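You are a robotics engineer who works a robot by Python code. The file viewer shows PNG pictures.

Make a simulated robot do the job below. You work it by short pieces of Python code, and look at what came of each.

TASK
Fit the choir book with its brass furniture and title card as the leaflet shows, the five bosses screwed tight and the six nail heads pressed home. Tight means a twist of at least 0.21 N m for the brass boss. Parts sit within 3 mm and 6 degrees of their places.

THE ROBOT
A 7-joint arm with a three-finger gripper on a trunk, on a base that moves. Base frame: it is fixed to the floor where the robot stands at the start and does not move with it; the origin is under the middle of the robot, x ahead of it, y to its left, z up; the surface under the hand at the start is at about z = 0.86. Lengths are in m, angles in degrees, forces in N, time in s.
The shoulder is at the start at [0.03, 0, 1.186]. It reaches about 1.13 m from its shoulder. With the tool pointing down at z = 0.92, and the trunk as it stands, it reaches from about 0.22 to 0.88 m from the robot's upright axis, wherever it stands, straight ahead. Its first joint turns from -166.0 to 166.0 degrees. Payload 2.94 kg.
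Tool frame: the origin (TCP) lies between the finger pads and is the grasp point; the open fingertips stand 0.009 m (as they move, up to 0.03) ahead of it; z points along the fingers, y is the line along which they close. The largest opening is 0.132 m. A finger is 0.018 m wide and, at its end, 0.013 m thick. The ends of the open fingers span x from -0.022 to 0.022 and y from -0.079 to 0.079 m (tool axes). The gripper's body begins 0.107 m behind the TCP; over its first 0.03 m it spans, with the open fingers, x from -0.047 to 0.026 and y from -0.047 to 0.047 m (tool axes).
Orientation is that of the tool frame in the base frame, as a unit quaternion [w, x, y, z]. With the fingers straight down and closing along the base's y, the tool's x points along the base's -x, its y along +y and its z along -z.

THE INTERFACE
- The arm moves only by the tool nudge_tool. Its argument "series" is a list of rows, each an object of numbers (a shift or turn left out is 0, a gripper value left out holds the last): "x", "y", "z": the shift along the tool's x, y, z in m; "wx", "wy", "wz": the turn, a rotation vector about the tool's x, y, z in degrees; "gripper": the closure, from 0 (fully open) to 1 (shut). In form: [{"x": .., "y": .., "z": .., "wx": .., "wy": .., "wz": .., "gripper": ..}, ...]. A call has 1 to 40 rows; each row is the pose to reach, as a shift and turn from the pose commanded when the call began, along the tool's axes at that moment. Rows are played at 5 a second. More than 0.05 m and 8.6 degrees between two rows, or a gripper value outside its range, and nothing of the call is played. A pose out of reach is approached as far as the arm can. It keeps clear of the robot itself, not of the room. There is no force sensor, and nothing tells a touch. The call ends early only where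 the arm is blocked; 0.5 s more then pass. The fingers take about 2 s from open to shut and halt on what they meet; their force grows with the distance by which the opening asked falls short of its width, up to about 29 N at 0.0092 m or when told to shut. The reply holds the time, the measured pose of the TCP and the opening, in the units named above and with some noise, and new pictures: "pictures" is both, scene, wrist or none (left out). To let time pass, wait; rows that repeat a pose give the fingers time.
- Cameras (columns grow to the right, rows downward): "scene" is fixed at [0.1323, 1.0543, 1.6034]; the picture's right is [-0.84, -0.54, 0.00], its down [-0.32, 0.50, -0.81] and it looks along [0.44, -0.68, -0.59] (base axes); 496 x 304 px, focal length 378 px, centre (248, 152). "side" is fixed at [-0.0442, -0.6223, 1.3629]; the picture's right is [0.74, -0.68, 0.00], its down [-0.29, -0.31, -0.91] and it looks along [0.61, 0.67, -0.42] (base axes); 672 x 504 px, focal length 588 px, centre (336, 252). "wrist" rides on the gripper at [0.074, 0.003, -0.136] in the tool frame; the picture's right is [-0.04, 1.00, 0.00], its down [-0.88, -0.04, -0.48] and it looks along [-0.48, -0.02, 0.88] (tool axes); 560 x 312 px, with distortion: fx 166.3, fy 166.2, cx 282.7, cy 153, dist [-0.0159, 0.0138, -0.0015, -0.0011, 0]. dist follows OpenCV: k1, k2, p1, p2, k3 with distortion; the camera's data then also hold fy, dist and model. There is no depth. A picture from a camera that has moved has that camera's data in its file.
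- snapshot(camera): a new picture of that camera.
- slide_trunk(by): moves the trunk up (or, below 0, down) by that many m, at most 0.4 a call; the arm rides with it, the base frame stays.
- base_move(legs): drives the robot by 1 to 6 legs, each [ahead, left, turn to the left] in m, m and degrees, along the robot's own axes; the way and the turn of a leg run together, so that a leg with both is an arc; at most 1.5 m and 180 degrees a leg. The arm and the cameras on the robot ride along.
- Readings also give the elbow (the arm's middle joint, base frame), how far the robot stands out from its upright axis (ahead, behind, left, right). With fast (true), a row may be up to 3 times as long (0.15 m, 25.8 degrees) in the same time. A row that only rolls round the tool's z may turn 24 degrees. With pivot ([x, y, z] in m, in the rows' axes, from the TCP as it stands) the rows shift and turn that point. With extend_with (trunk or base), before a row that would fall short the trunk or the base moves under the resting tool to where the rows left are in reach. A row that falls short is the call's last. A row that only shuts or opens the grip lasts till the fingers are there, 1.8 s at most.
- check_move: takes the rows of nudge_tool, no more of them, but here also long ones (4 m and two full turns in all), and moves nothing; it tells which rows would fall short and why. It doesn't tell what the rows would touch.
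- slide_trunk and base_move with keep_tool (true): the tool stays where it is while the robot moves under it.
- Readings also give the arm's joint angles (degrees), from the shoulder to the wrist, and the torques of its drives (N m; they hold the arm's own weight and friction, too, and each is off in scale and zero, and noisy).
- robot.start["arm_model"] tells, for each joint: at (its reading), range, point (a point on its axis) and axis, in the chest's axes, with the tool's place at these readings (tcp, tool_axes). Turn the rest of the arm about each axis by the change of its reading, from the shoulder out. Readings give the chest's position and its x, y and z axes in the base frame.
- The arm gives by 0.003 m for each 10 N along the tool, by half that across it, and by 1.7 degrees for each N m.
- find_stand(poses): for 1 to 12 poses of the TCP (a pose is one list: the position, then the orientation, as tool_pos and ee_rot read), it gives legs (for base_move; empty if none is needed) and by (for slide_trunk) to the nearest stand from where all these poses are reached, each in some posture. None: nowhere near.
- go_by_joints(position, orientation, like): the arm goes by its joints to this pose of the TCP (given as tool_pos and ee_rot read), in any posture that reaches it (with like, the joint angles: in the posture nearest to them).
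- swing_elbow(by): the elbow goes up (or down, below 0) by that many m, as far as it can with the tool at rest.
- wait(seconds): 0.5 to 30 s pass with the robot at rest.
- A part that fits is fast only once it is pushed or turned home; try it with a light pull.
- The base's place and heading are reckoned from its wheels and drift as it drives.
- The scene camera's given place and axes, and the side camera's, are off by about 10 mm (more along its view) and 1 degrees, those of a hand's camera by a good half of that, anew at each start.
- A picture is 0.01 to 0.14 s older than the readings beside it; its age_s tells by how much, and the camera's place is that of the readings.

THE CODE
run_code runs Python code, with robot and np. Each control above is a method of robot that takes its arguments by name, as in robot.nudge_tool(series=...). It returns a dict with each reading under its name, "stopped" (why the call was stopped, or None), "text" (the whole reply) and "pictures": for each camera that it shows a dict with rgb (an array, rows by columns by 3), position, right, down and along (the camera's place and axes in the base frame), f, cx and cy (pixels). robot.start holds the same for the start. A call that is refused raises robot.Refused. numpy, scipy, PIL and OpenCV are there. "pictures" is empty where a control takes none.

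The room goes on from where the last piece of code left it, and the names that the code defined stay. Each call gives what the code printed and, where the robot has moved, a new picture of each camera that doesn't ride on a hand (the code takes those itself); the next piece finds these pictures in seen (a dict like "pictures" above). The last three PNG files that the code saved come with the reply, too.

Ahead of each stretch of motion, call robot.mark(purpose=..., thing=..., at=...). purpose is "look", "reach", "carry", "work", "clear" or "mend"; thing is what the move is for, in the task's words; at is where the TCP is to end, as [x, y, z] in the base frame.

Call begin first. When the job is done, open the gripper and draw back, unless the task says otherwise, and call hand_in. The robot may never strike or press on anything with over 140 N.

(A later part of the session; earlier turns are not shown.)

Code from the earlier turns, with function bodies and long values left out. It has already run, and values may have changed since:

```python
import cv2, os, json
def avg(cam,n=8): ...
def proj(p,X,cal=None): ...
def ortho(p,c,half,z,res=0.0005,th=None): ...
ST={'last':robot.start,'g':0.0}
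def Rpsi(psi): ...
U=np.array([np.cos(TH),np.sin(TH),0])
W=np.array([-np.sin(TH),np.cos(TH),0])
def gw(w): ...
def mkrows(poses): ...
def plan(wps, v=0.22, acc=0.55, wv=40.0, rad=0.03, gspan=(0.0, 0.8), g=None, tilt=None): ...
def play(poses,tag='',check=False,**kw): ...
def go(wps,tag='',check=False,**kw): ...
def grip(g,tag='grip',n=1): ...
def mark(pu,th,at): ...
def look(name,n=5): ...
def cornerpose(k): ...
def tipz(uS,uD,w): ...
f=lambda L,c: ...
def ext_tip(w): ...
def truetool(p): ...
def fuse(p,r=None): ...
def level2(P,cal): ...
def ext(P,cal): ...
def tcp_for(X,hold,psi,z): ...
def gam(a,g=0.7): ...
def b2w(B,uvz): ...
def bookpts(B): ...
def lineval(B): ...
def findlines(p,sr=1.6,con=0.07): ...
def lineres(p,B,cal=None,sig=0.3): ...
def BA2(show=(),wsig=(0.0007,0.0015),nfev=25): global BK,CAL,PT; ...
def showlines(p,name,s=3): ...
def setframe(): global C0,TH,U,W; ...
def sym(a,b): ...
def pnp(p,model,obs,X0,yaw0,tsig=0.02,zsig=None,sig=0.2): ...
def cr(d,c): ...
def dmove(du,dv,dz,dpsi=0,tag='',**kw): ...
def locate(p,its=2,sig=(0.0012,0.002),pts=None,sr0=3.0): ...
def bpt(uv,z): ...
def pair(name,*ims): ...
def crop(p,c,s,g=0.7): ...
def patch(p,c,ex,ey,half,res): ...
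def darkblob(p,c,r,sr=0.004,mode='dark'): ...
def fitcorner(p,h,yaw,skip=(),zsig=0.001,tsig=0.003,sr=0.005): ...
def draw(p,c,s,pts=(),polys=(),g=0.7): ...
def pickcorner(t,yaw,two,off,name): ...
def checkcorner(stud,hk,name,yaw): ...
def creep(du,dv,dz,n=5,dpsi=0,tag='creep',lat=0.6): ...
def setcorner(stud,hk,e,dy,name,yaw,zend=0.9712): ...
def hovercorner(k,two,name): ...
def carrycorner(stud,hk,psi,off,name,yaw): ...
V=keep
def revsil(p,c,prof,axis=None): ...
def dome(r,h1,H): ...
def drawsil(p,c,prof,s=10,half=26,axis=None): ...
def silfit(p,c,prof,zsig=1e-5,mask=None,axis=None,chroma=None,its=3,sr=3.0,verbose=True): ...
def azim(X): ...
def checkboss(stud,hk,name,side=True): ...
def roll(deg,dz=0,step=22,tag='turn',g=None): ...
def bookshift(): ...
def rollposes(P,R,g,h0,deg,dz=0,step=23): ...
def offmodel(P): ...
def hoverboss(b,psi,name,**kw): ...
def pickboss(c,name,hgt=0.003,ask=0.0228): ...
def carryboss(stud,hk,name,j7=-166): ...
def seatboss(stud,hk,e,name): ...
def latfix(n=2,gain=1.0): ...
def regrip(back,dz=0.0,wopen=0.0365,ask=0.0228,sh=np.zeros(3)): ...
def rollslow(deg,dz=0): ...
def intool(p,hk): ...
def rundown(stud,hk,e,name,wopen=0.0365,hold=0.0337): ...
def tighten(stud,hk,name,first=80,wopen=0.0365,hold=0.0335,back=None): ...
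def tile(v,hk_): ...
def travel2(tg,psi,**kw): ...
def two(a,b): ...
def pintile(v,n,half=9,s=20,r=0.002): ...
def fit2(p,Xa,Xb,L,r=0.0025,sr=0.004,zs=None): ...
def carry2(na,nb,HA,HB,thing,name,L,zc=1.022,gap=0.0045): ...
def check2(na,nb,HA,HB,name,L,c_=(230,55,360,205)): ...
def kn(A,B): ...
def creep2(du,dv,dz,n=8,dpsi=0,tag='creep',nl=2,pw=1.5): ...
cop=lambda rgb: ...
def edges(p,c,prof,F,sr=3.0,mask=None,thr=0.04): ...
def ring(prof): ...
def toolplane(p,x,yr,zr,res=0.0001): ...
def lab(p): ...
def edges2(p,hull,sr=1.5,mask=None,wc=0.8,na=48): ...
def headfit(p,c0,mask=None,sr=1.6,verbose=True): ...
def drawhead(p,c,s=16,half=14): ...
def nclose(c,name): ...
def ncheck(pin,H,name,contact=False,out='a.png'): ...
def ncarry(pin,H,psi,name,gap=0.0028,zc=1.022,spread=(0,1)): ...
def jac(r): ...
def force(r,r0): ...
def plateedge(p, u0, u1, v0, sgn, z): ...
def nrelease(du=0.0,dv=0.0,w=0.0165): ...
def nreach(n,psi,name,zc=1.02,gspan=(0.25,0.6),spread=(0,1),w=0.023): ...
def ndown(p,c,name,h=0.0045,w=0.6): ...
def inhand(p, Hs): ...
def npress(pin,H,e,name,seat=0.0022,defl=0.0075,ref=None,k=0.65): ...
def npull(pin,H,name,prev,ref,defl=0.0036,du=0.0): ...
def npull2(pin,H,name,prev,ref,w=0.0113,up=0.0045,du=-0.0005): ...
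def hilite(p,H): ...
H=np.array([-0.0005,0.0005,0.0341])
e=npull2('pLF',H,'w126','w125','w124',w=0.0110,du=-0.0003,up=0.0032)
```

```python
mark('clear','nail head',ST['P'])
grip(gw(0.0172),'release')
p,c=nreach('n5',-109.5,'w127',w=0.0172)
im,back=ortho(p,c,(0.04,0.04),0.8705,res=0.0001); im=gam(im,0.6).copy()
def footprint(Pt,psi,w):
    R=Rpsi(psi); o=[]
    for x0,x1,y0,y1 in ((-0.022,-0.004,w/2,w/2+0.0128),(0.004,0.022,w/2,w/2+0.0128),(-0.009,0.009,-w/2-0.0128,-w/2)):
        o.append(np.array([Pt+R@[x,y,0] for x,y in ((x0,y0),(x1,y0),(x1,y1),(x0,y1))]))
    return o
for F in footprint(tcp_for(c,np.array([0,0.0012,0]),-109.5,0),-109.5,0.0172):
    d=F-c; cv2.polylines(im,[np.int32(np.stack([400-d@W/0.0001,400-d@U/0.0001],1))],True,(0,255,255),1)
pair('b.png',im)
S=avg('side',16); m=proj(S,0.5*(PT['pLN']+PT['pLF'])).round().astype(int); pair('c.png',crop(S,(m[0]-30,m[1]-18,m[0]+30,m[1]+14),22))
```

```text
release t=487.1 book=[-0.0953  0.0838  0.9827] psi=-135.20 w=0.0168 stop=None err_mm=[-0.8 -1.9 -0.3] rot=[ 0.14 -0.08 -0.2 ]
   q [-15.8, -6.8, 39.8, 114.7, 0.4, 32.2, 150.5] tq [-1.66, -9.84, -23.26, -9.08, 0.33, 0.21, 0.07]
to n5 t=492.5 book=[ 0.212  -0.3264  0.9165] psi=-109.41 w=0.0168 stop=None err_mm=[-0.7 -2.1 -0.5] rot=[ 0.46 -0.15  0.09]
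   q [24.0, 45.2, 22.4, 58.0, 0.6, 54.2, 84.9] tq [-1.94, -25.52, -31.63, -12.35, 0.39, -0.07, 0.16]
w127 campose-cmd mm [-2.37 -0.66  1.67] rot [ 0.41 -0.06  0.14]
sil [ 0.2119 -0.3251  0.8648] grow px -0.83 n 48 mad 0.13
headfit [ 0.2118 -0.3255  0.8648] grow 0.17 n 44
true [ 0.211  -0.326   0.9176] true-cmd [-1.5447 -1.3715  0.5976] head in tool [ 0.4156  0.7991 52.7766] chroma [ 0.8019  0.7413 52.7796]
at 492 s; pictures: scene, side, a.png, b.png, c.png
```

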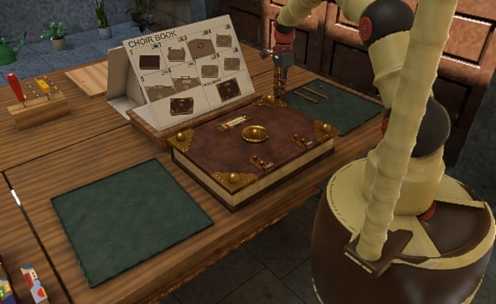

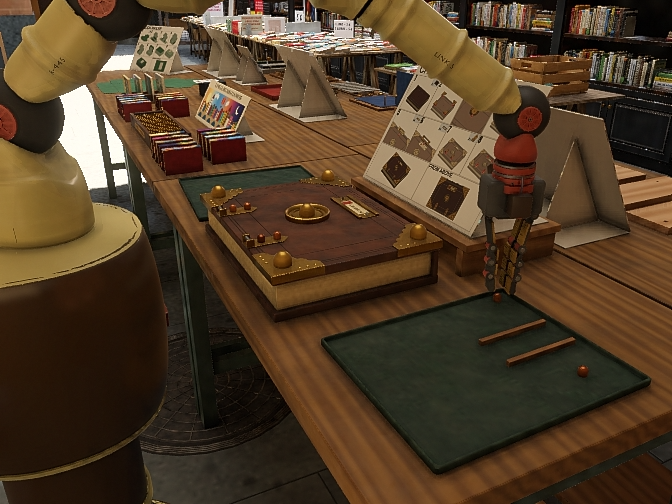

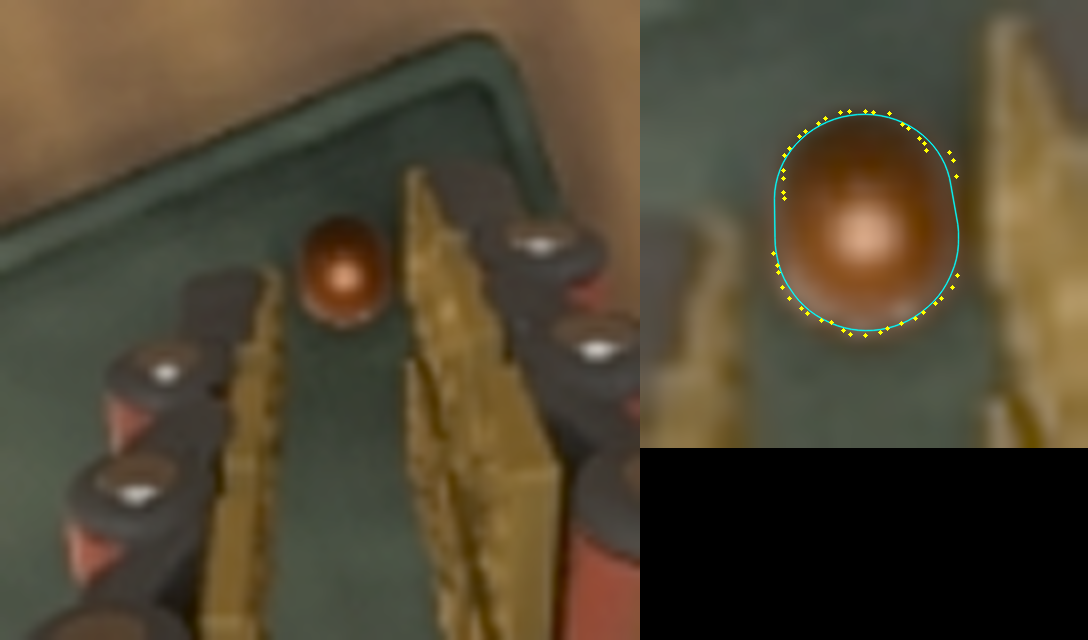

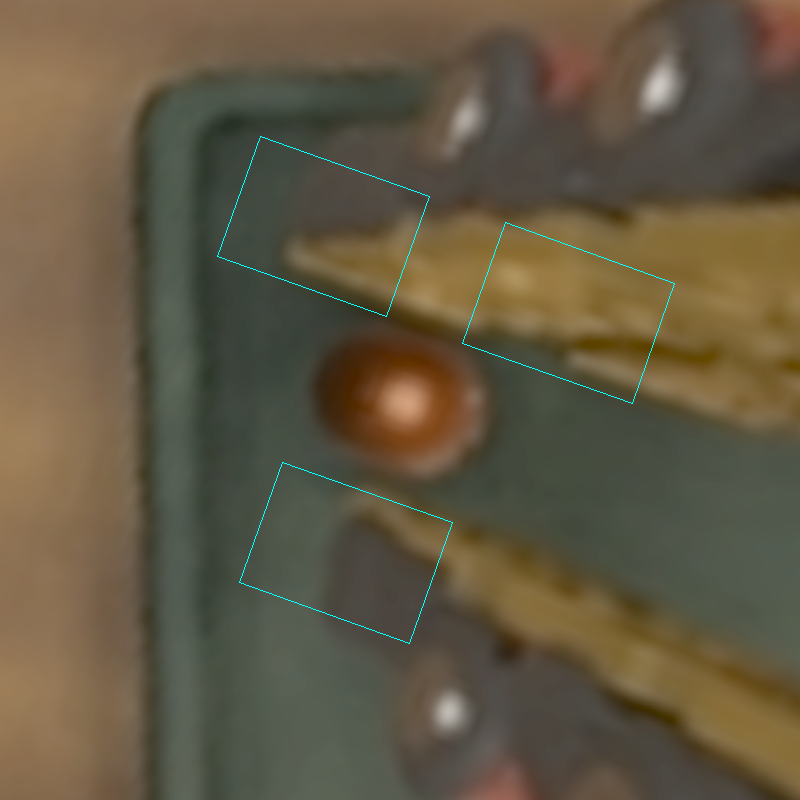

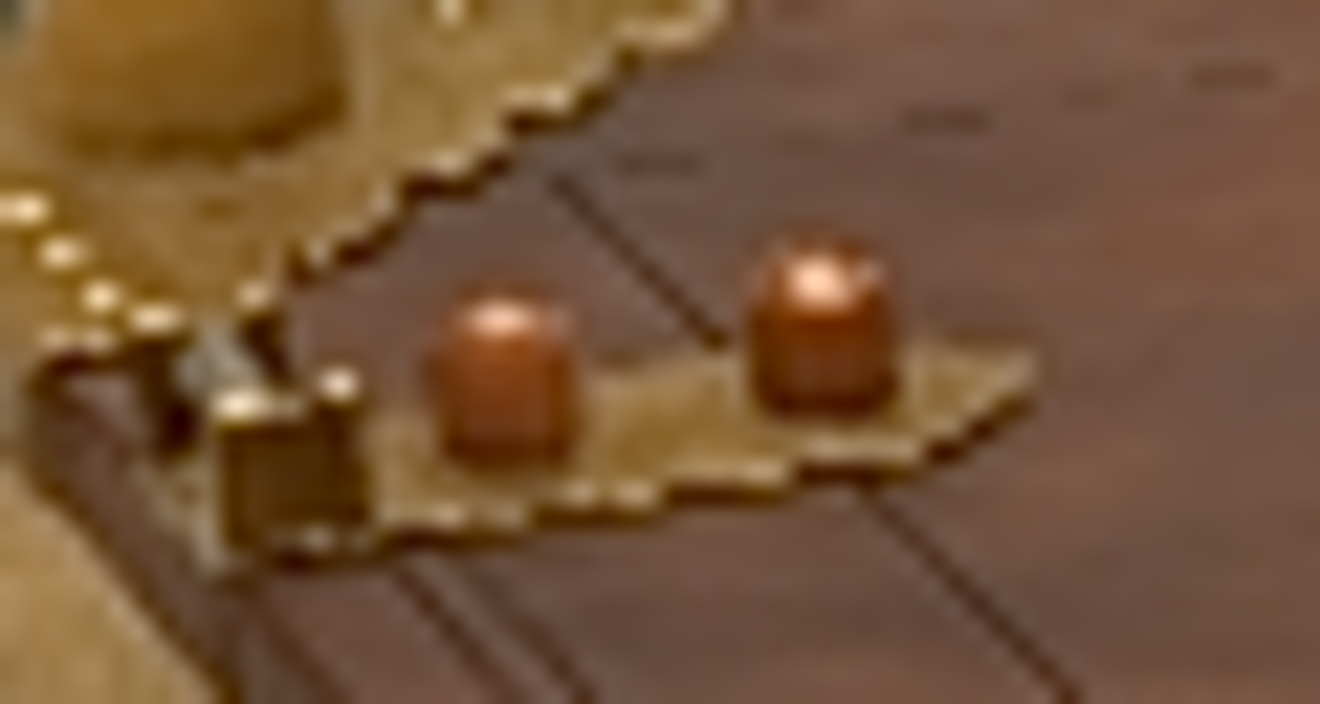

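```python
Rr=ST['R']
p,c,H1=ndown(p,c-Rr@np.array([0,0.0009,0]),'w128',h=0.0045,w=0.7)
print(force(p['read'],V['w127']['read']))
if abs(H1[0])<0.0013:
    p,H2=nclose(c,'w129'); H=inhand(p,[H1,H2]); HL0=hilite(p,H)
```

```text
step [ -0.2   0.9 -19.4]
down t=494.0 book=[ 0.2102 -0.3239  0.8973] psi=-109.41 w=0.0168 stop=None err_mm=[-1.7 -0.  -0.3] rot=[ 0.46 -0.15  0.09]
   q [23.9, 46.4, 23.0, 57.8, 0.6, 52.7, 85.0] tq [-2.0, -25.61, -31.51, -12.33, 0.49, -0.09, 0.14]
w128 campose-cmd mm [-2.69  0.14  0.9 ] rot [ 0.43 -0.09  0.14]
headfit [ 0.2115 -0.325   0.8648] grow 0.11 n 38
true [ 0.2097 -0.3239  0.8979] true-cmd [-2.2086  0.053   0.3005] head in tool [-0.667   2.1917 33.0902] hl [290.08 143.06]
(array([0.1, 0.2, 0. ]), array([ 0.1, -0.1,  0.1,  0. ,  0.1, -0. , -0. ]))
close t=494.9 book=[ 0.2108 -0.324   0.8967] psi=-109.41 w=0.013 stop=None err_mm=[-1.2 -0.3 -0.9] rot=[ 0.05 -0.36  0.09]
   q [23.9, 46.1, 23.2, 58.0, 0.4, 52.1, 85.1] tq [-1.85, -25.26, -31.16, -12.02, 0.5, 0.22, 0.16]
w129 campose-cmd mm [-2.86 -1.94  0.3 ] rot [-0.02 -0.4   0.03]
headfit [ 0.2109 -0.3254  0.8648] grow 0.03 n 24
true [ 0.2102 -0.325   0.8973] true-cmd [-2.044  -1.137  -0.3017] head in tool [-0.2569  0.6171 32.5011] hl [288.82 142.89]
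H [-0.6545  0.5586 33.4478]
at 495 s; pictures: scene, side, b.png, a.png
```

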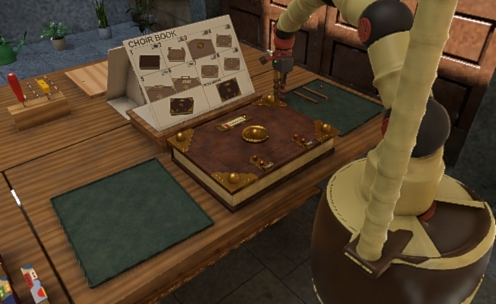

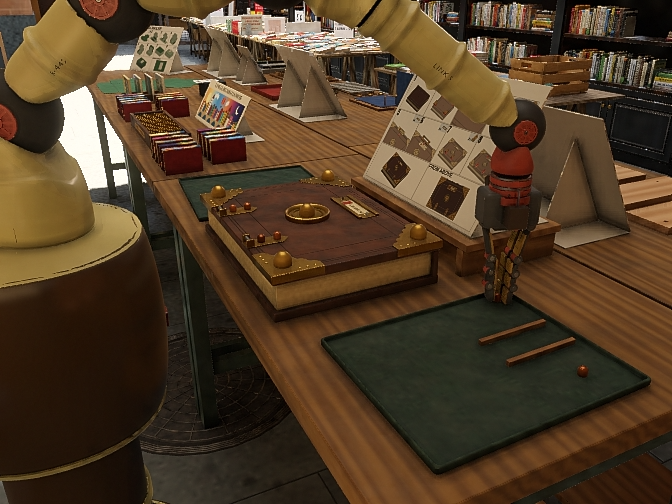

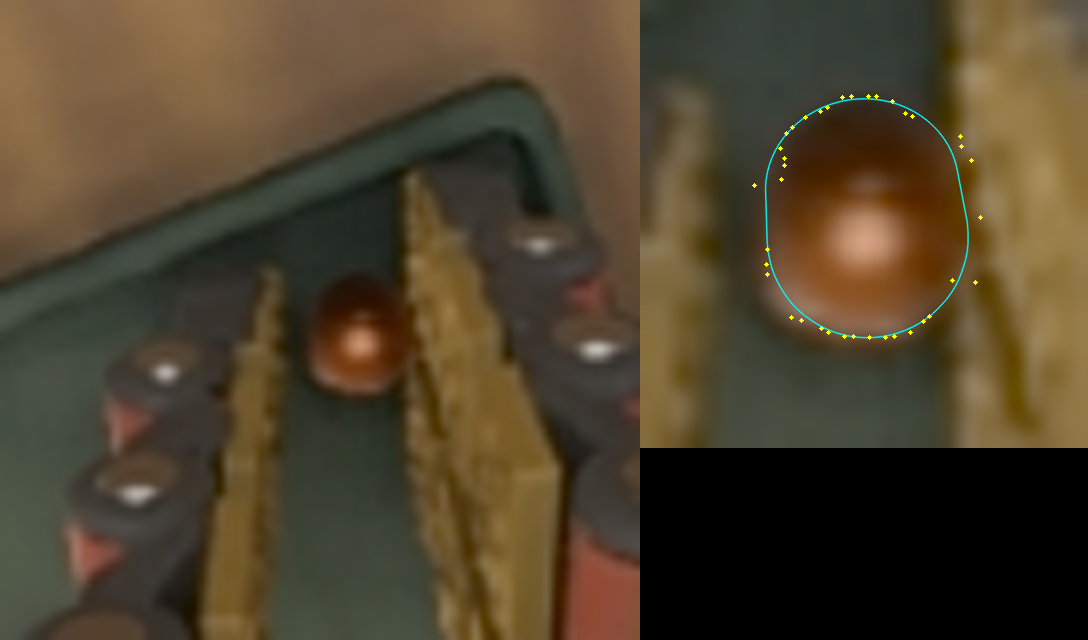

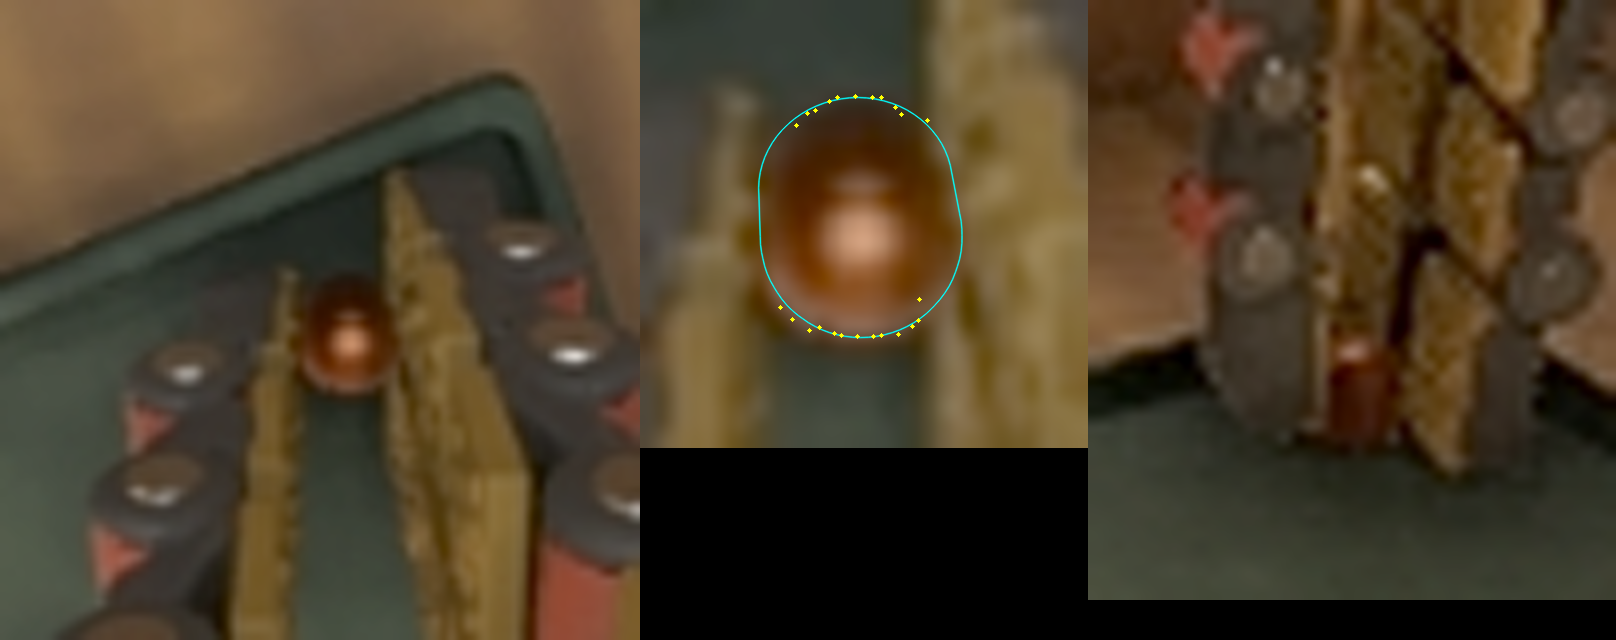

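```python
H=np.array([-0.0006,0.0005,0.0337])
e=ncarry('pCL',H,-90,'w130',zc=1.024,gap=0.003)
```

```text
carry t=500.3 book=[0.1044 0.0512 0.9908] psi=-89.90 w=0.0125 stop=None err_mm=[-1.6 -2.2  1.1] rot=[-0.02 -0.16  0.1 ]
   q [-7.4, 15.7, 32.2, 87.5, 0.0, 44.3, 97.2] tq [-1.65, -17.95, -28.17, -10.77, 0.29, -0.11, 0.04]
w130 campose-cmd mm [-2.42 -2.29  3.28] rot [-0.14 -0.1   0.12]
locate n_u 186 n_v 66 rms 0.14 adj [ 0.8  0.7 -0.9  1.5  1.5 -1.7] sd [0.16 0.11 0.14] tcp [0.1042 0.052  0.9909] psi -89.99 true-cmd [-1.5 -1.3  1.2]
head-pin mm (u,v,base over cover) [ 0.34 -0.81 13.72] hl shift [0.32 0.04] cmd base z 12.6
at 500 s; pictures: scene, side, a.png
```

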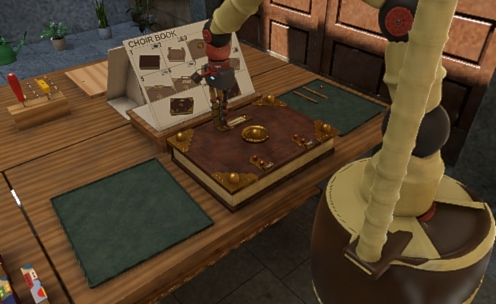

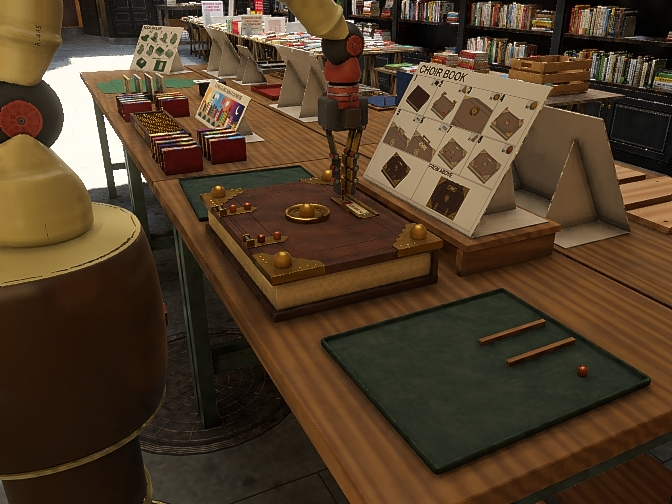

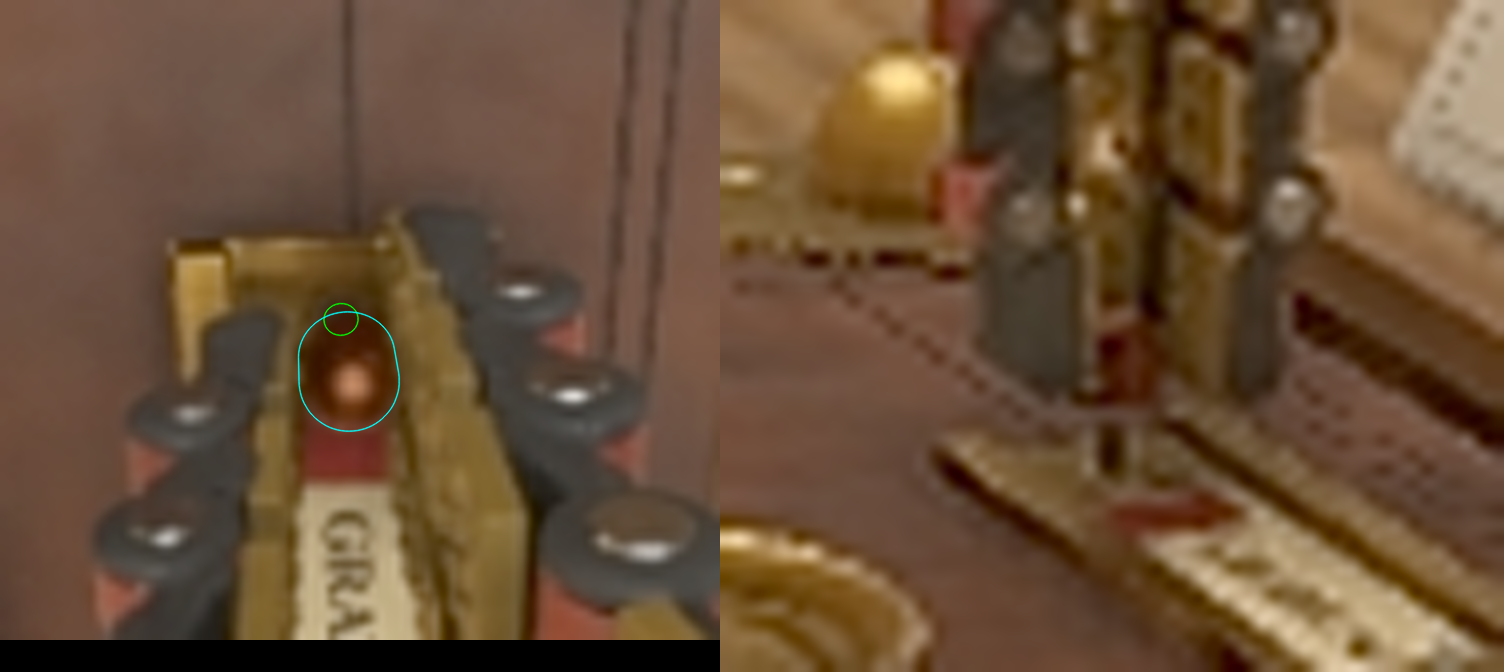

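```python
e=npress('pCL',H,e,'w131',seat=0.0028,ref='w130',defl=0.0078,k=0.85)
```

```text
press t=502.9 book=[0.103  0.0522 0.9792] psi=-89.90 w=0.0125 stop=None err_mm=[-2.5 -1.5  7. ] rot=[-0.02 -0.16  0.1 ]
   q [-7.5, 16.8, 32.6, 87.1, 0.0, 43.3, 97.3] tq [-2.45, -13.67, -22.6, -9.0, 0.8, -1.5, 0.12]
w131 campose-cmd mm [-2.59 -2.06  7.09] rot [-0.08 -0.05  0.04]
locate n_u 197 n_v 66 rms 0.19 adj [ 0.8  0.6  0.6 -0.5  0.4 -0.3] sd [0.14 0.1  0.12] tcp [0.1036 0.0527 0.9799] psi -89.95 true-cmd [-1.8 -1.2  7.7]
head-pin mm (u,v,base over cover) [-0.19 -0.17  2.72] hl shift [ 0.36 -0.05] cmd base z -5.0
force (array([  3.6,   2.3, -11.2]), array([ 0.2, -1.2,  1.6,  0.4,  0.2, -0.2,  0.1]))
at 503 s; pictures: scene, side, a.png
```

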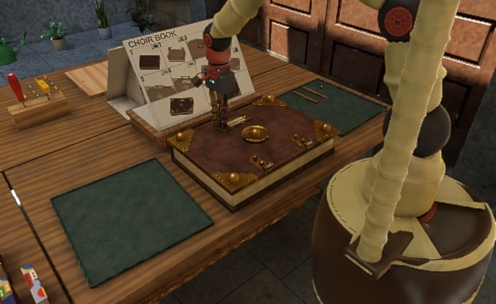

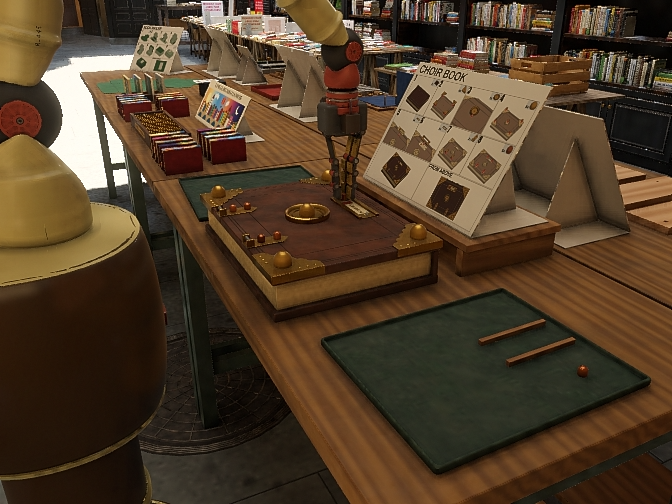

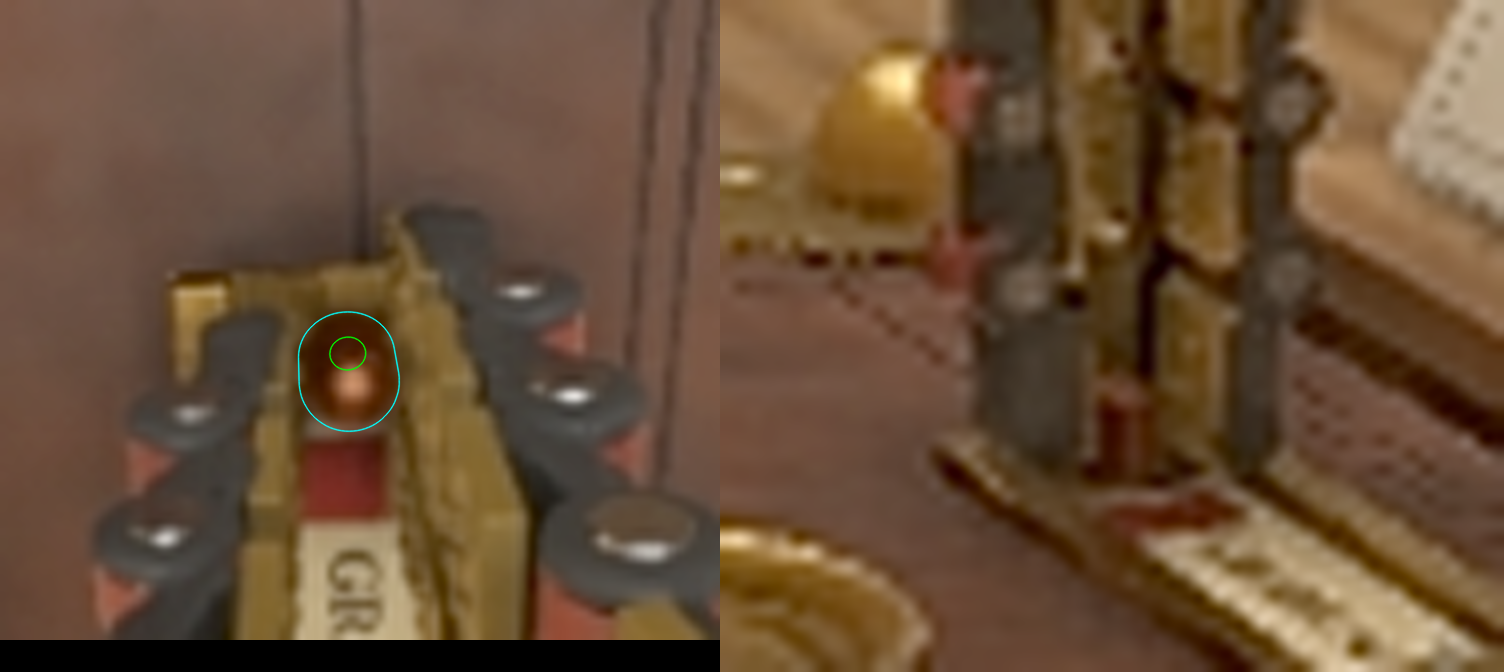

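```python
creep2(0,0,-0.0042,n=3,pw=1,tag='press')
e=ncheck('pCL',H,'w132',contact=True); print(force(V['w132']['read'],V['w130']['read']))
```

```text
press t=503.7 book=[0.103  0.0521 0.979 ] psi=-89.90 w=0.0125 stop=None err_mm=[-2.5 -1.6 11. ] rot=[-0.12 -0.23  0.1 ]
   q [-7.5, 17.0, 32.6, 86.8, -0.1, 43.3, 97.3] tq [-1.97, -10.72, -17.82, -7.17, 0.81, -2.56, 0.07]
w132 campose-cmd mm [-2.6  -2.21 11.03] rot [-0.14 -0.12  0.04]
locate n_u 196 n_v 65 rms 0.21 adj [ 0.9  0.4  0.7  0.6  1.  -0.2] sd [0.14 0.1  0.12] tcp [0.1037 0.0526 0.9797] psi -89.94 true-cmd [-1.8 -1.4 11.7]
head-pin mm (u,v,base over cover) [-0.07 -0.3   2.54] hl shift [ 0.29 -0.18] cmd base z -9.2
(array([  6.3,   2.1, -19.6]), array([ 0.4, -2.6,  3.2,  1.1,  0.3, -0.5,  0. ]))
at 504 s; pictures: scene, side, a.png
```

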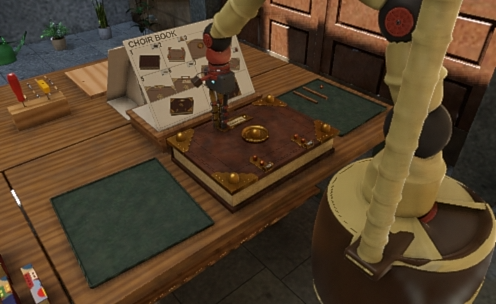

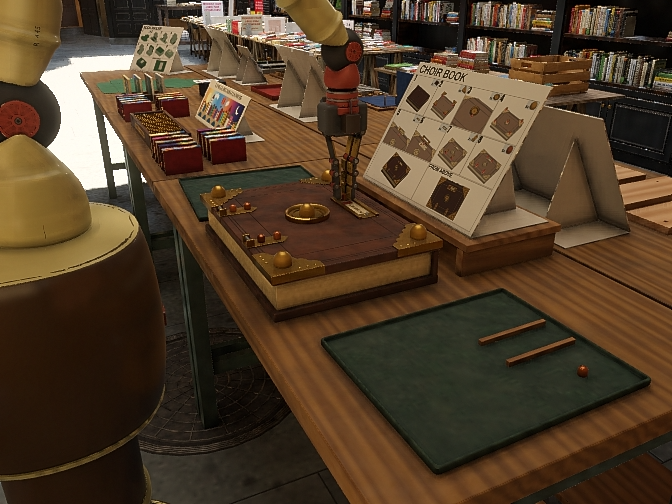

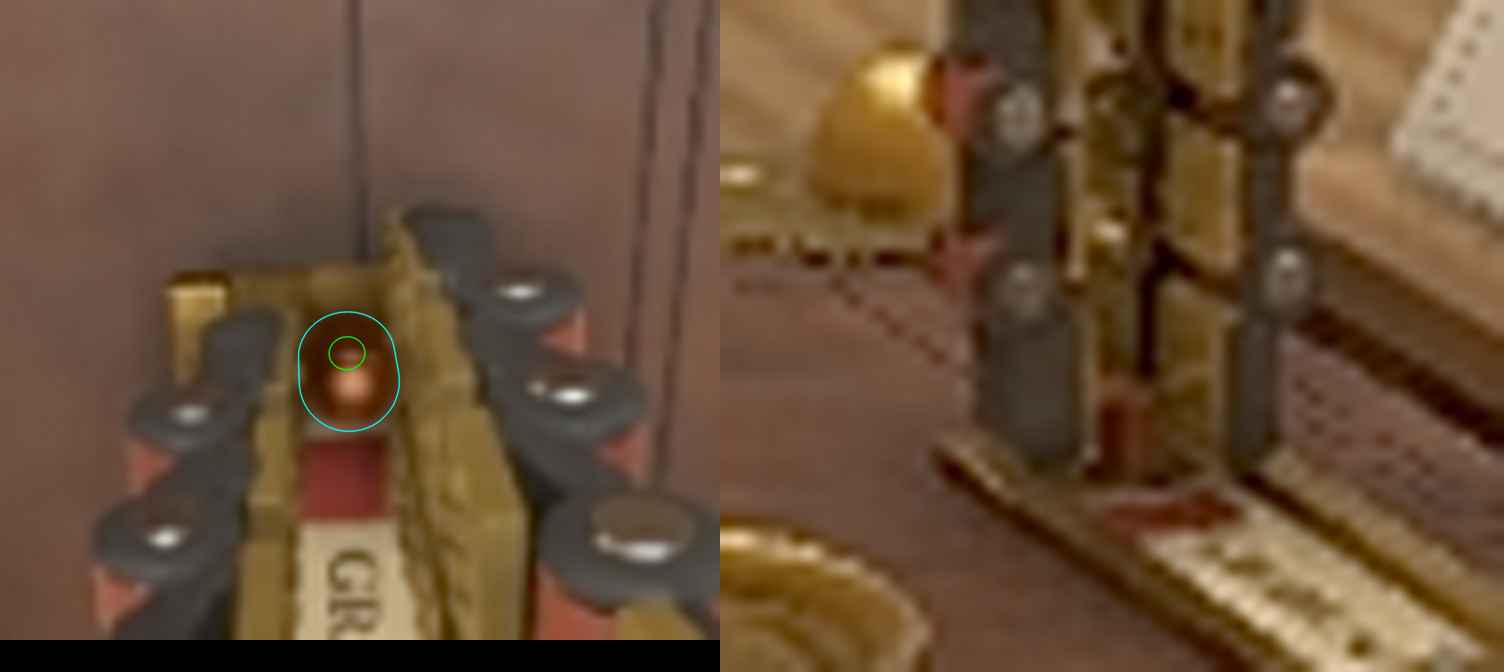

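```python
e=npull2('pCL',H,'w133','w132','w130',w=0.0110,du=-0.0002,up=0.0042)
print(hilite(V['w132'],H),hilite(V['w133'],H))
```

```text
pull t=505.9 book=[0.1038 0.052  0.9811] psi=-89.90 w=0.013 stop=None err_mm=[-1.6 -2.  -2.8] rot=[-0.09 -0.07  0.1 ]
   q [-7.6, 16.1, 32.6, 87.6, -0.2, 43.4, 97.4] tq [-2.86, -19.82, -30.31, -11.75, 1.02, 0.98, 0.12]
w133 campose-cmd mm [-2.16 -0.91 -1.09] rot [-0.11  0.02  0.11]
locate n_u 196 n_v 64 rms 0.2 adj [ 0.5  0.   0.1 -0.   1.  -0.9] sd [0.14 0.1  0.13] tcp [0.1037 0.0526 0.9821] psi -89.94 true-cmd [-1.6 -1.4 -1.9]
head-pin mm (u,v,base over cover) [-0.15 -0.29  4.87] hl shift [ 0.15 -1.12] cmd base z 6.7
force (array([-3.2,  2.2,  5.8]), array([ 0.3,  0.8, -0.5, -0.8,  0.2,  0.2,  0.1])) tcp rose mm 2.33 slip mm 2.24
[289.12 142.73] [288.98 141.79]
at 506 s; pictures: scene, side, a.png
```

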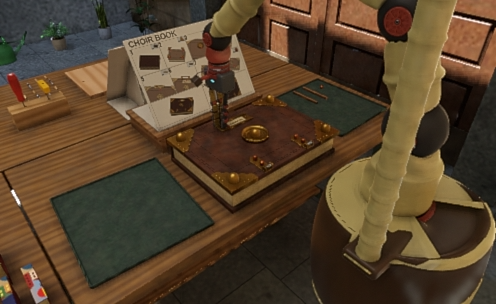

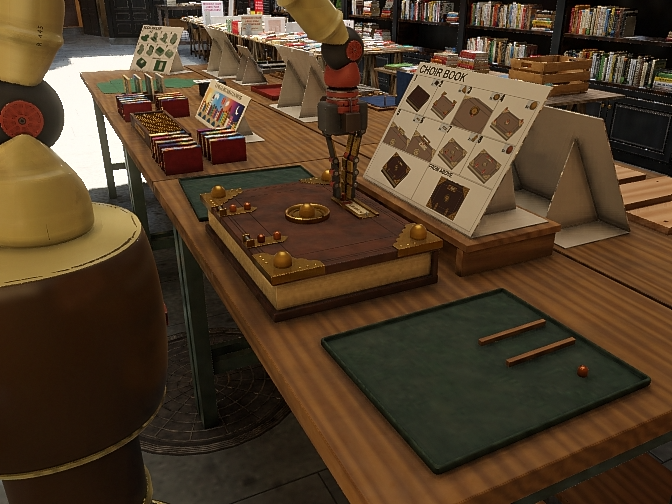

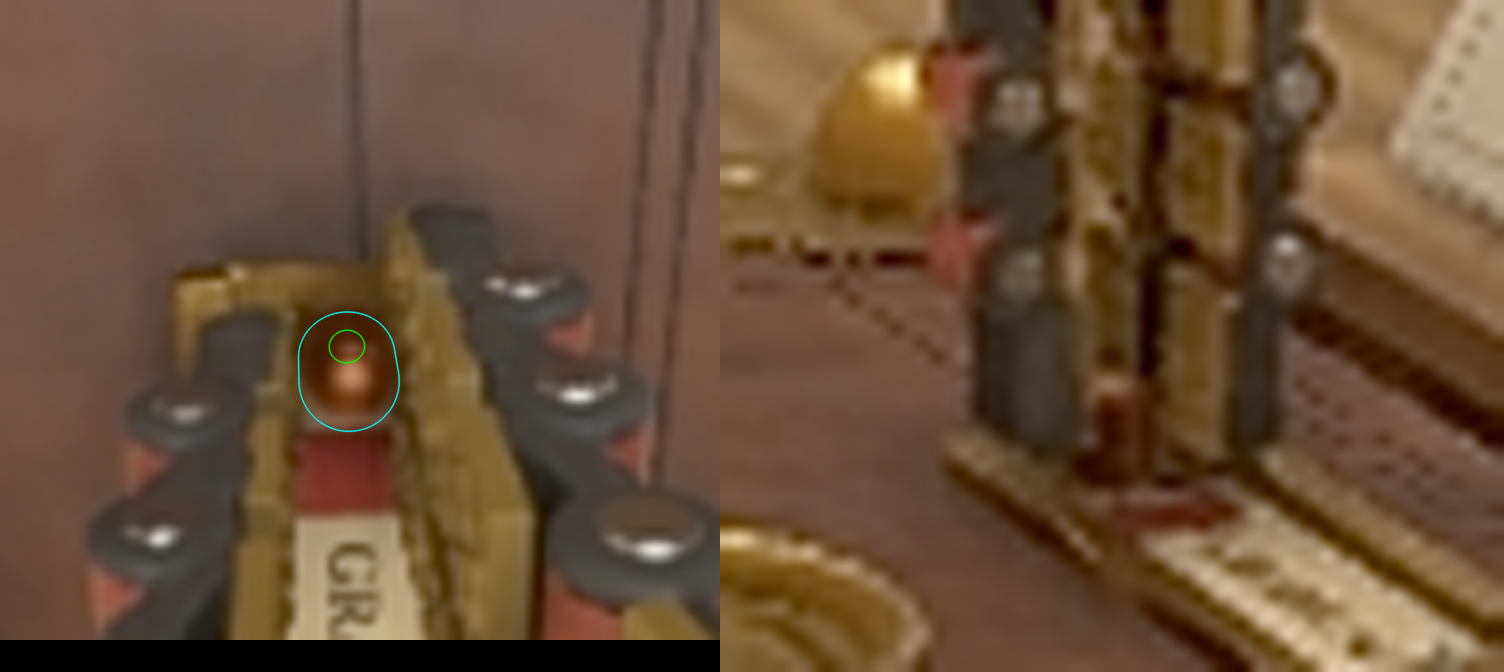

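```python
mark('clear','nail head',ST['P'])
grip(gw(0.0172),'release')
p,c=nreach('n6',-110,'w134',gspan=(0.2,0.5))
```

```text
release t=506.9 book=[0.102  0.0537 0.9853] psi=-89.90 w=0.0173 stop=None err_mm=[-2.8  0.1  1.4] rot=[-0.16  0.02  0.1 ]
   q [-7.7, 16.1, 32.4, 87.4, -0.2, 43.9, 97.5] tq [-1.15, -17.66, -28.66, -11.34, 0.45, 0.17, 0.07]
to n6 t=512.9 book=[ 0.179  -0.5446  0.9164] psi=-110.03 w=0.0222 stop=None err_mm=[-2.  -1.5 -1.1] rot=[ 0.1  -0.21 -0.03]
   q [38.7, 64.1, 11.1, 36.9, 0.3, 67.6, 71.0] tq [-0.96, -28.16, -34.12, -14.08, 0.4, 0.13, 0.14]
w134 campose-cmd mm [-2.53 -0.09  0.15] rot [ 0.15 -0.25 -0.04]
sil [ 0.1782 -0.545   0.8648] grow px 0.13 n 48 mad 0.17
headfit [ 0.1788 -0.5439  0.8648] grow 0.15 n 48
true [ 0.1786 -0.544   0.917 ] true-cmd [-2.2459 -0.7756 -0.4755] head in tool [-0.0377  0.0445 52.2241] chroma [-1.3046 -0.0974 52.2186]
at 513 s; pictures: scene, side, a.png
```

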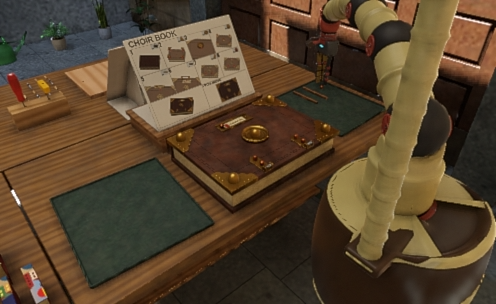

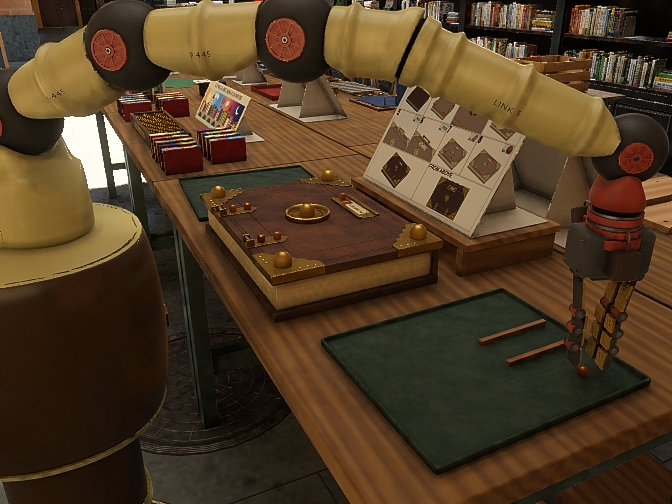

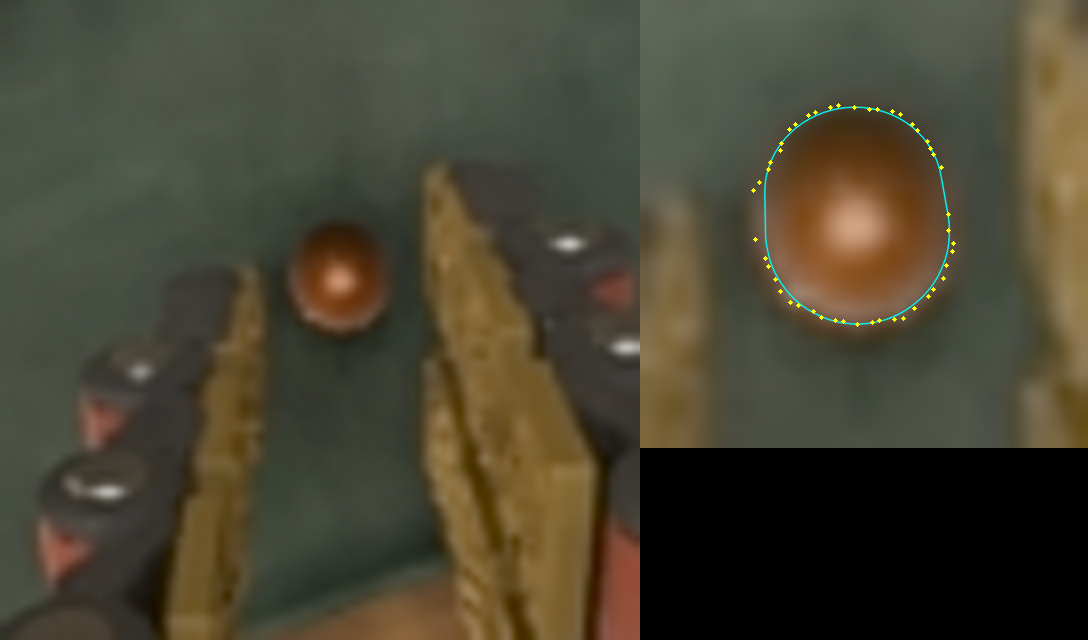

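```python
p,c,H1=ndown(p,c,'w135',h=0.0052,w=0.7)
if abs(H1[0])<0.0013:
    p,H2=nclose(c,'w136'); H=inhand(p,[H1,H2]); HL0=hilite(p,H)
```

```text
step [ -0.1   0.3 -19.2]
down t=514.5 book=[ 0.1799 -0.5436  0.8978] psi=-110.03 w=0.0222 stop=None err_mm=[-0.8 -1.1 -0.5] rot=[ 0.1  -0.21 -0.03]
   q [38.6, 65.6, 11.2, 36.2, 0.3, 66.5, 71.1] tq [-1.57, -28.9, -32.84, -13.44, 0.33, -0.07, 0.06]
w135 campose-cmd mm [-0.02 -1.83 -0.64] rot [ 0.08 -0.31 -0.01]
headfit [ 0.1794 -0.5444  0.8648] grow 0.09 n 48
true [ 0.1804 -0.5438  0.8977] true-cmd [-0.4281 -1.4706 -0.5678] head in tool [-1.0699 -0.7774 32.9262] hl [287.3  143.11]
close t=515.5 book=[ 0.1798 -0.5439  0.8975] psi=-110.03 w=0.0131 stop=None err_mm=[-1.  -1.4 -0.8] rot=[ 0.2  -0.15 -0.03]
   q [38.6, 65.5, 11.3, 36.3, 0.3, 66.5, 71.1] tq [-1.61, -28.82, -33.64, -13.81, 0.44, 0.02, 0.1]
w136 campose-cmd mm [-2.05 -0.81 -0.9 ] rot [ 0.24 -0.19 -0.05]
headfit [ 0.1791 -0.5449  0.8648] grow 0.05 n 23
true [ 0.1792 -0.5438  0.8975] true-cmd [-1.5415 -1.1105 -0.8487] head in tool [-1.2515  0.3366 32.6455] hl [288.76 143.22]
H [-1.7334  0.4183 33.7929]
at 516 s; pictures: scene, side, b.png, a.png
```

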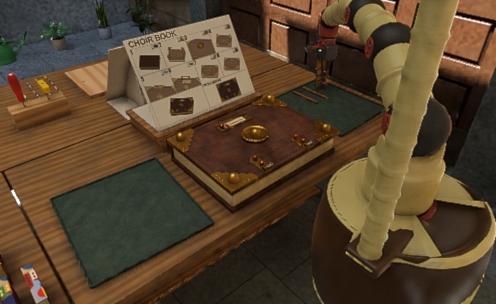

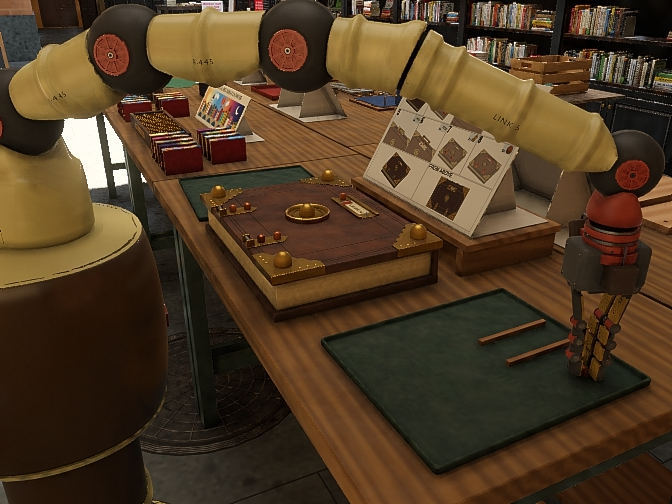

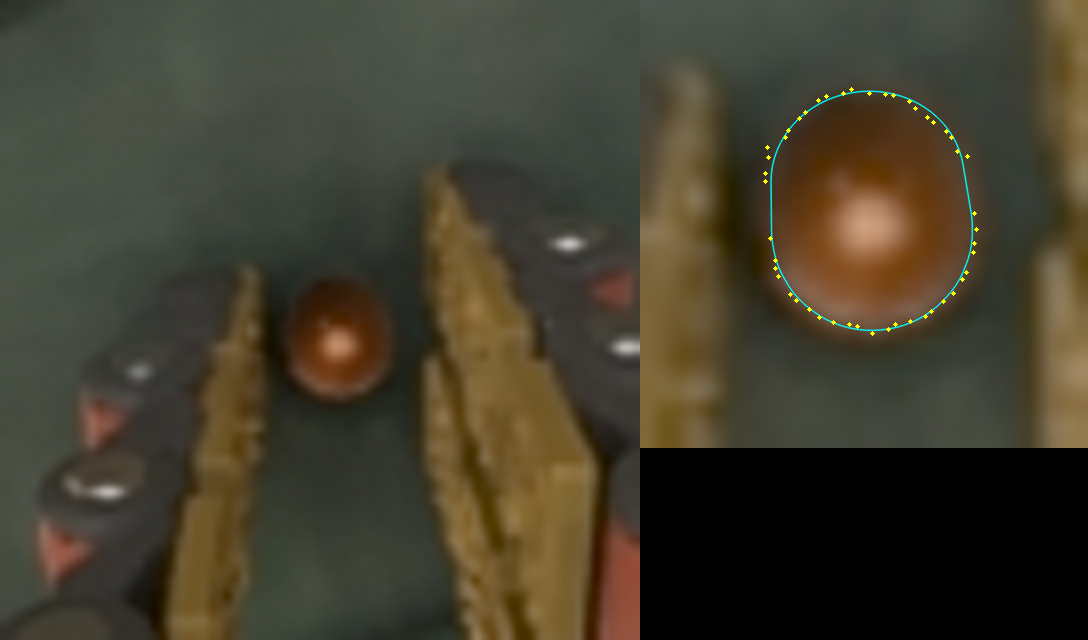

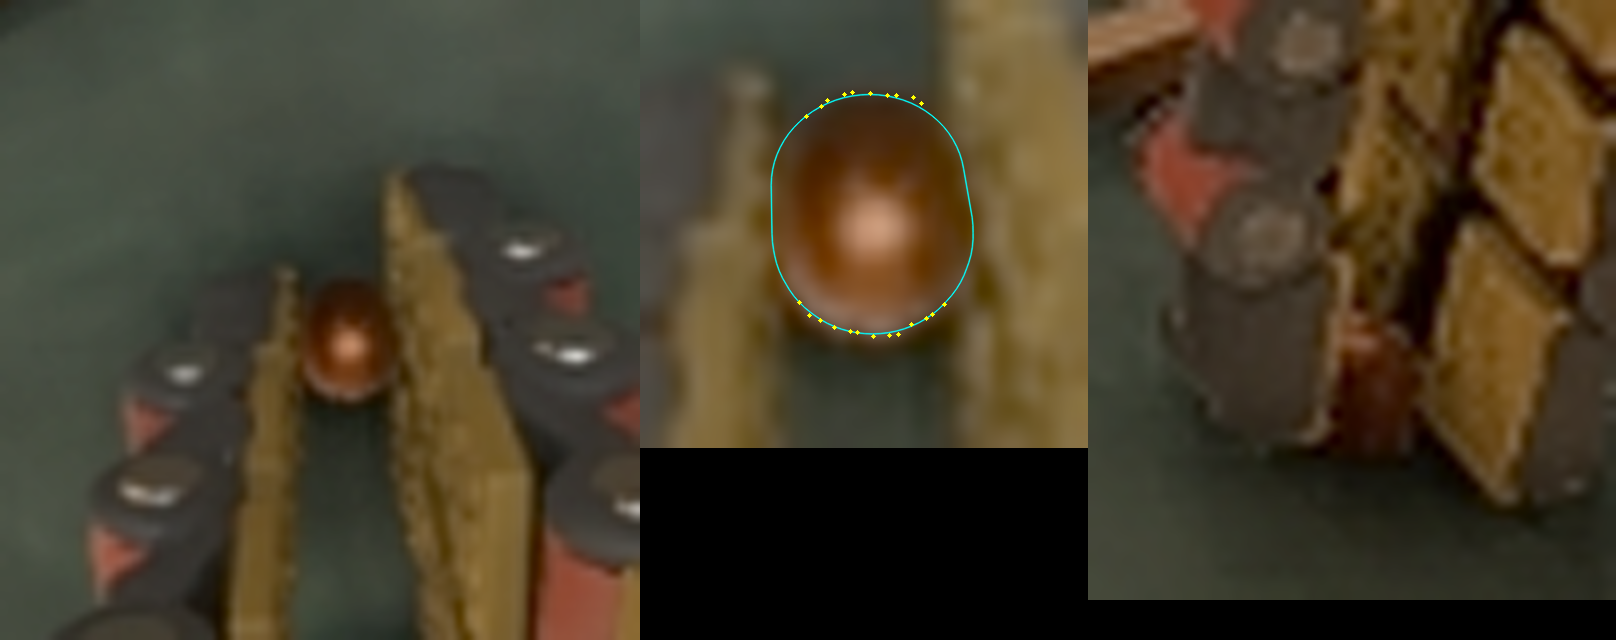

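```python
H=np.array([-0.00145,0.00045,0.0337])
e=ncarry('pCR',H,-90,'w137',zc=1.024,gap=0.003)
```

```text
carry t=521.3 book=[ 0.1032 -0.0516  0.9912] psi=-90.15 w=0.0131 stop=None err_mm=[-2.7 -1.4  1.4] rot=[-0.18 -0.14 -0.15]
   q [2.8, 15.1, 32.4, 88.2, -0.1, 43.8, 87.3] tq [-1.67, -17.68, -28.2, -10.86, 0.34, 0.07, 0.11]
w137 campose-cmd mm [-2.16 -0.72  2.05] rot [-0.12 -0.05 -0.16]
locate n_u 193 n_v 24 rms 0.09 adj [ 0.  -0.  -0.2  0.1 -0.6 -1.7] sd [0.16 0.31 0.14] tcp [ 0.1033 -0.0512  0.9913] psi -90.25 true-cmd [-2.4 -1.1  1.5]
head-pin mm (u,v,base over cover) [-0.52 -0.5  14.1 ] hl shift [0.25 0.27] cmd base z 12.6
at 521 s; pictures: scene, side, a.png
```

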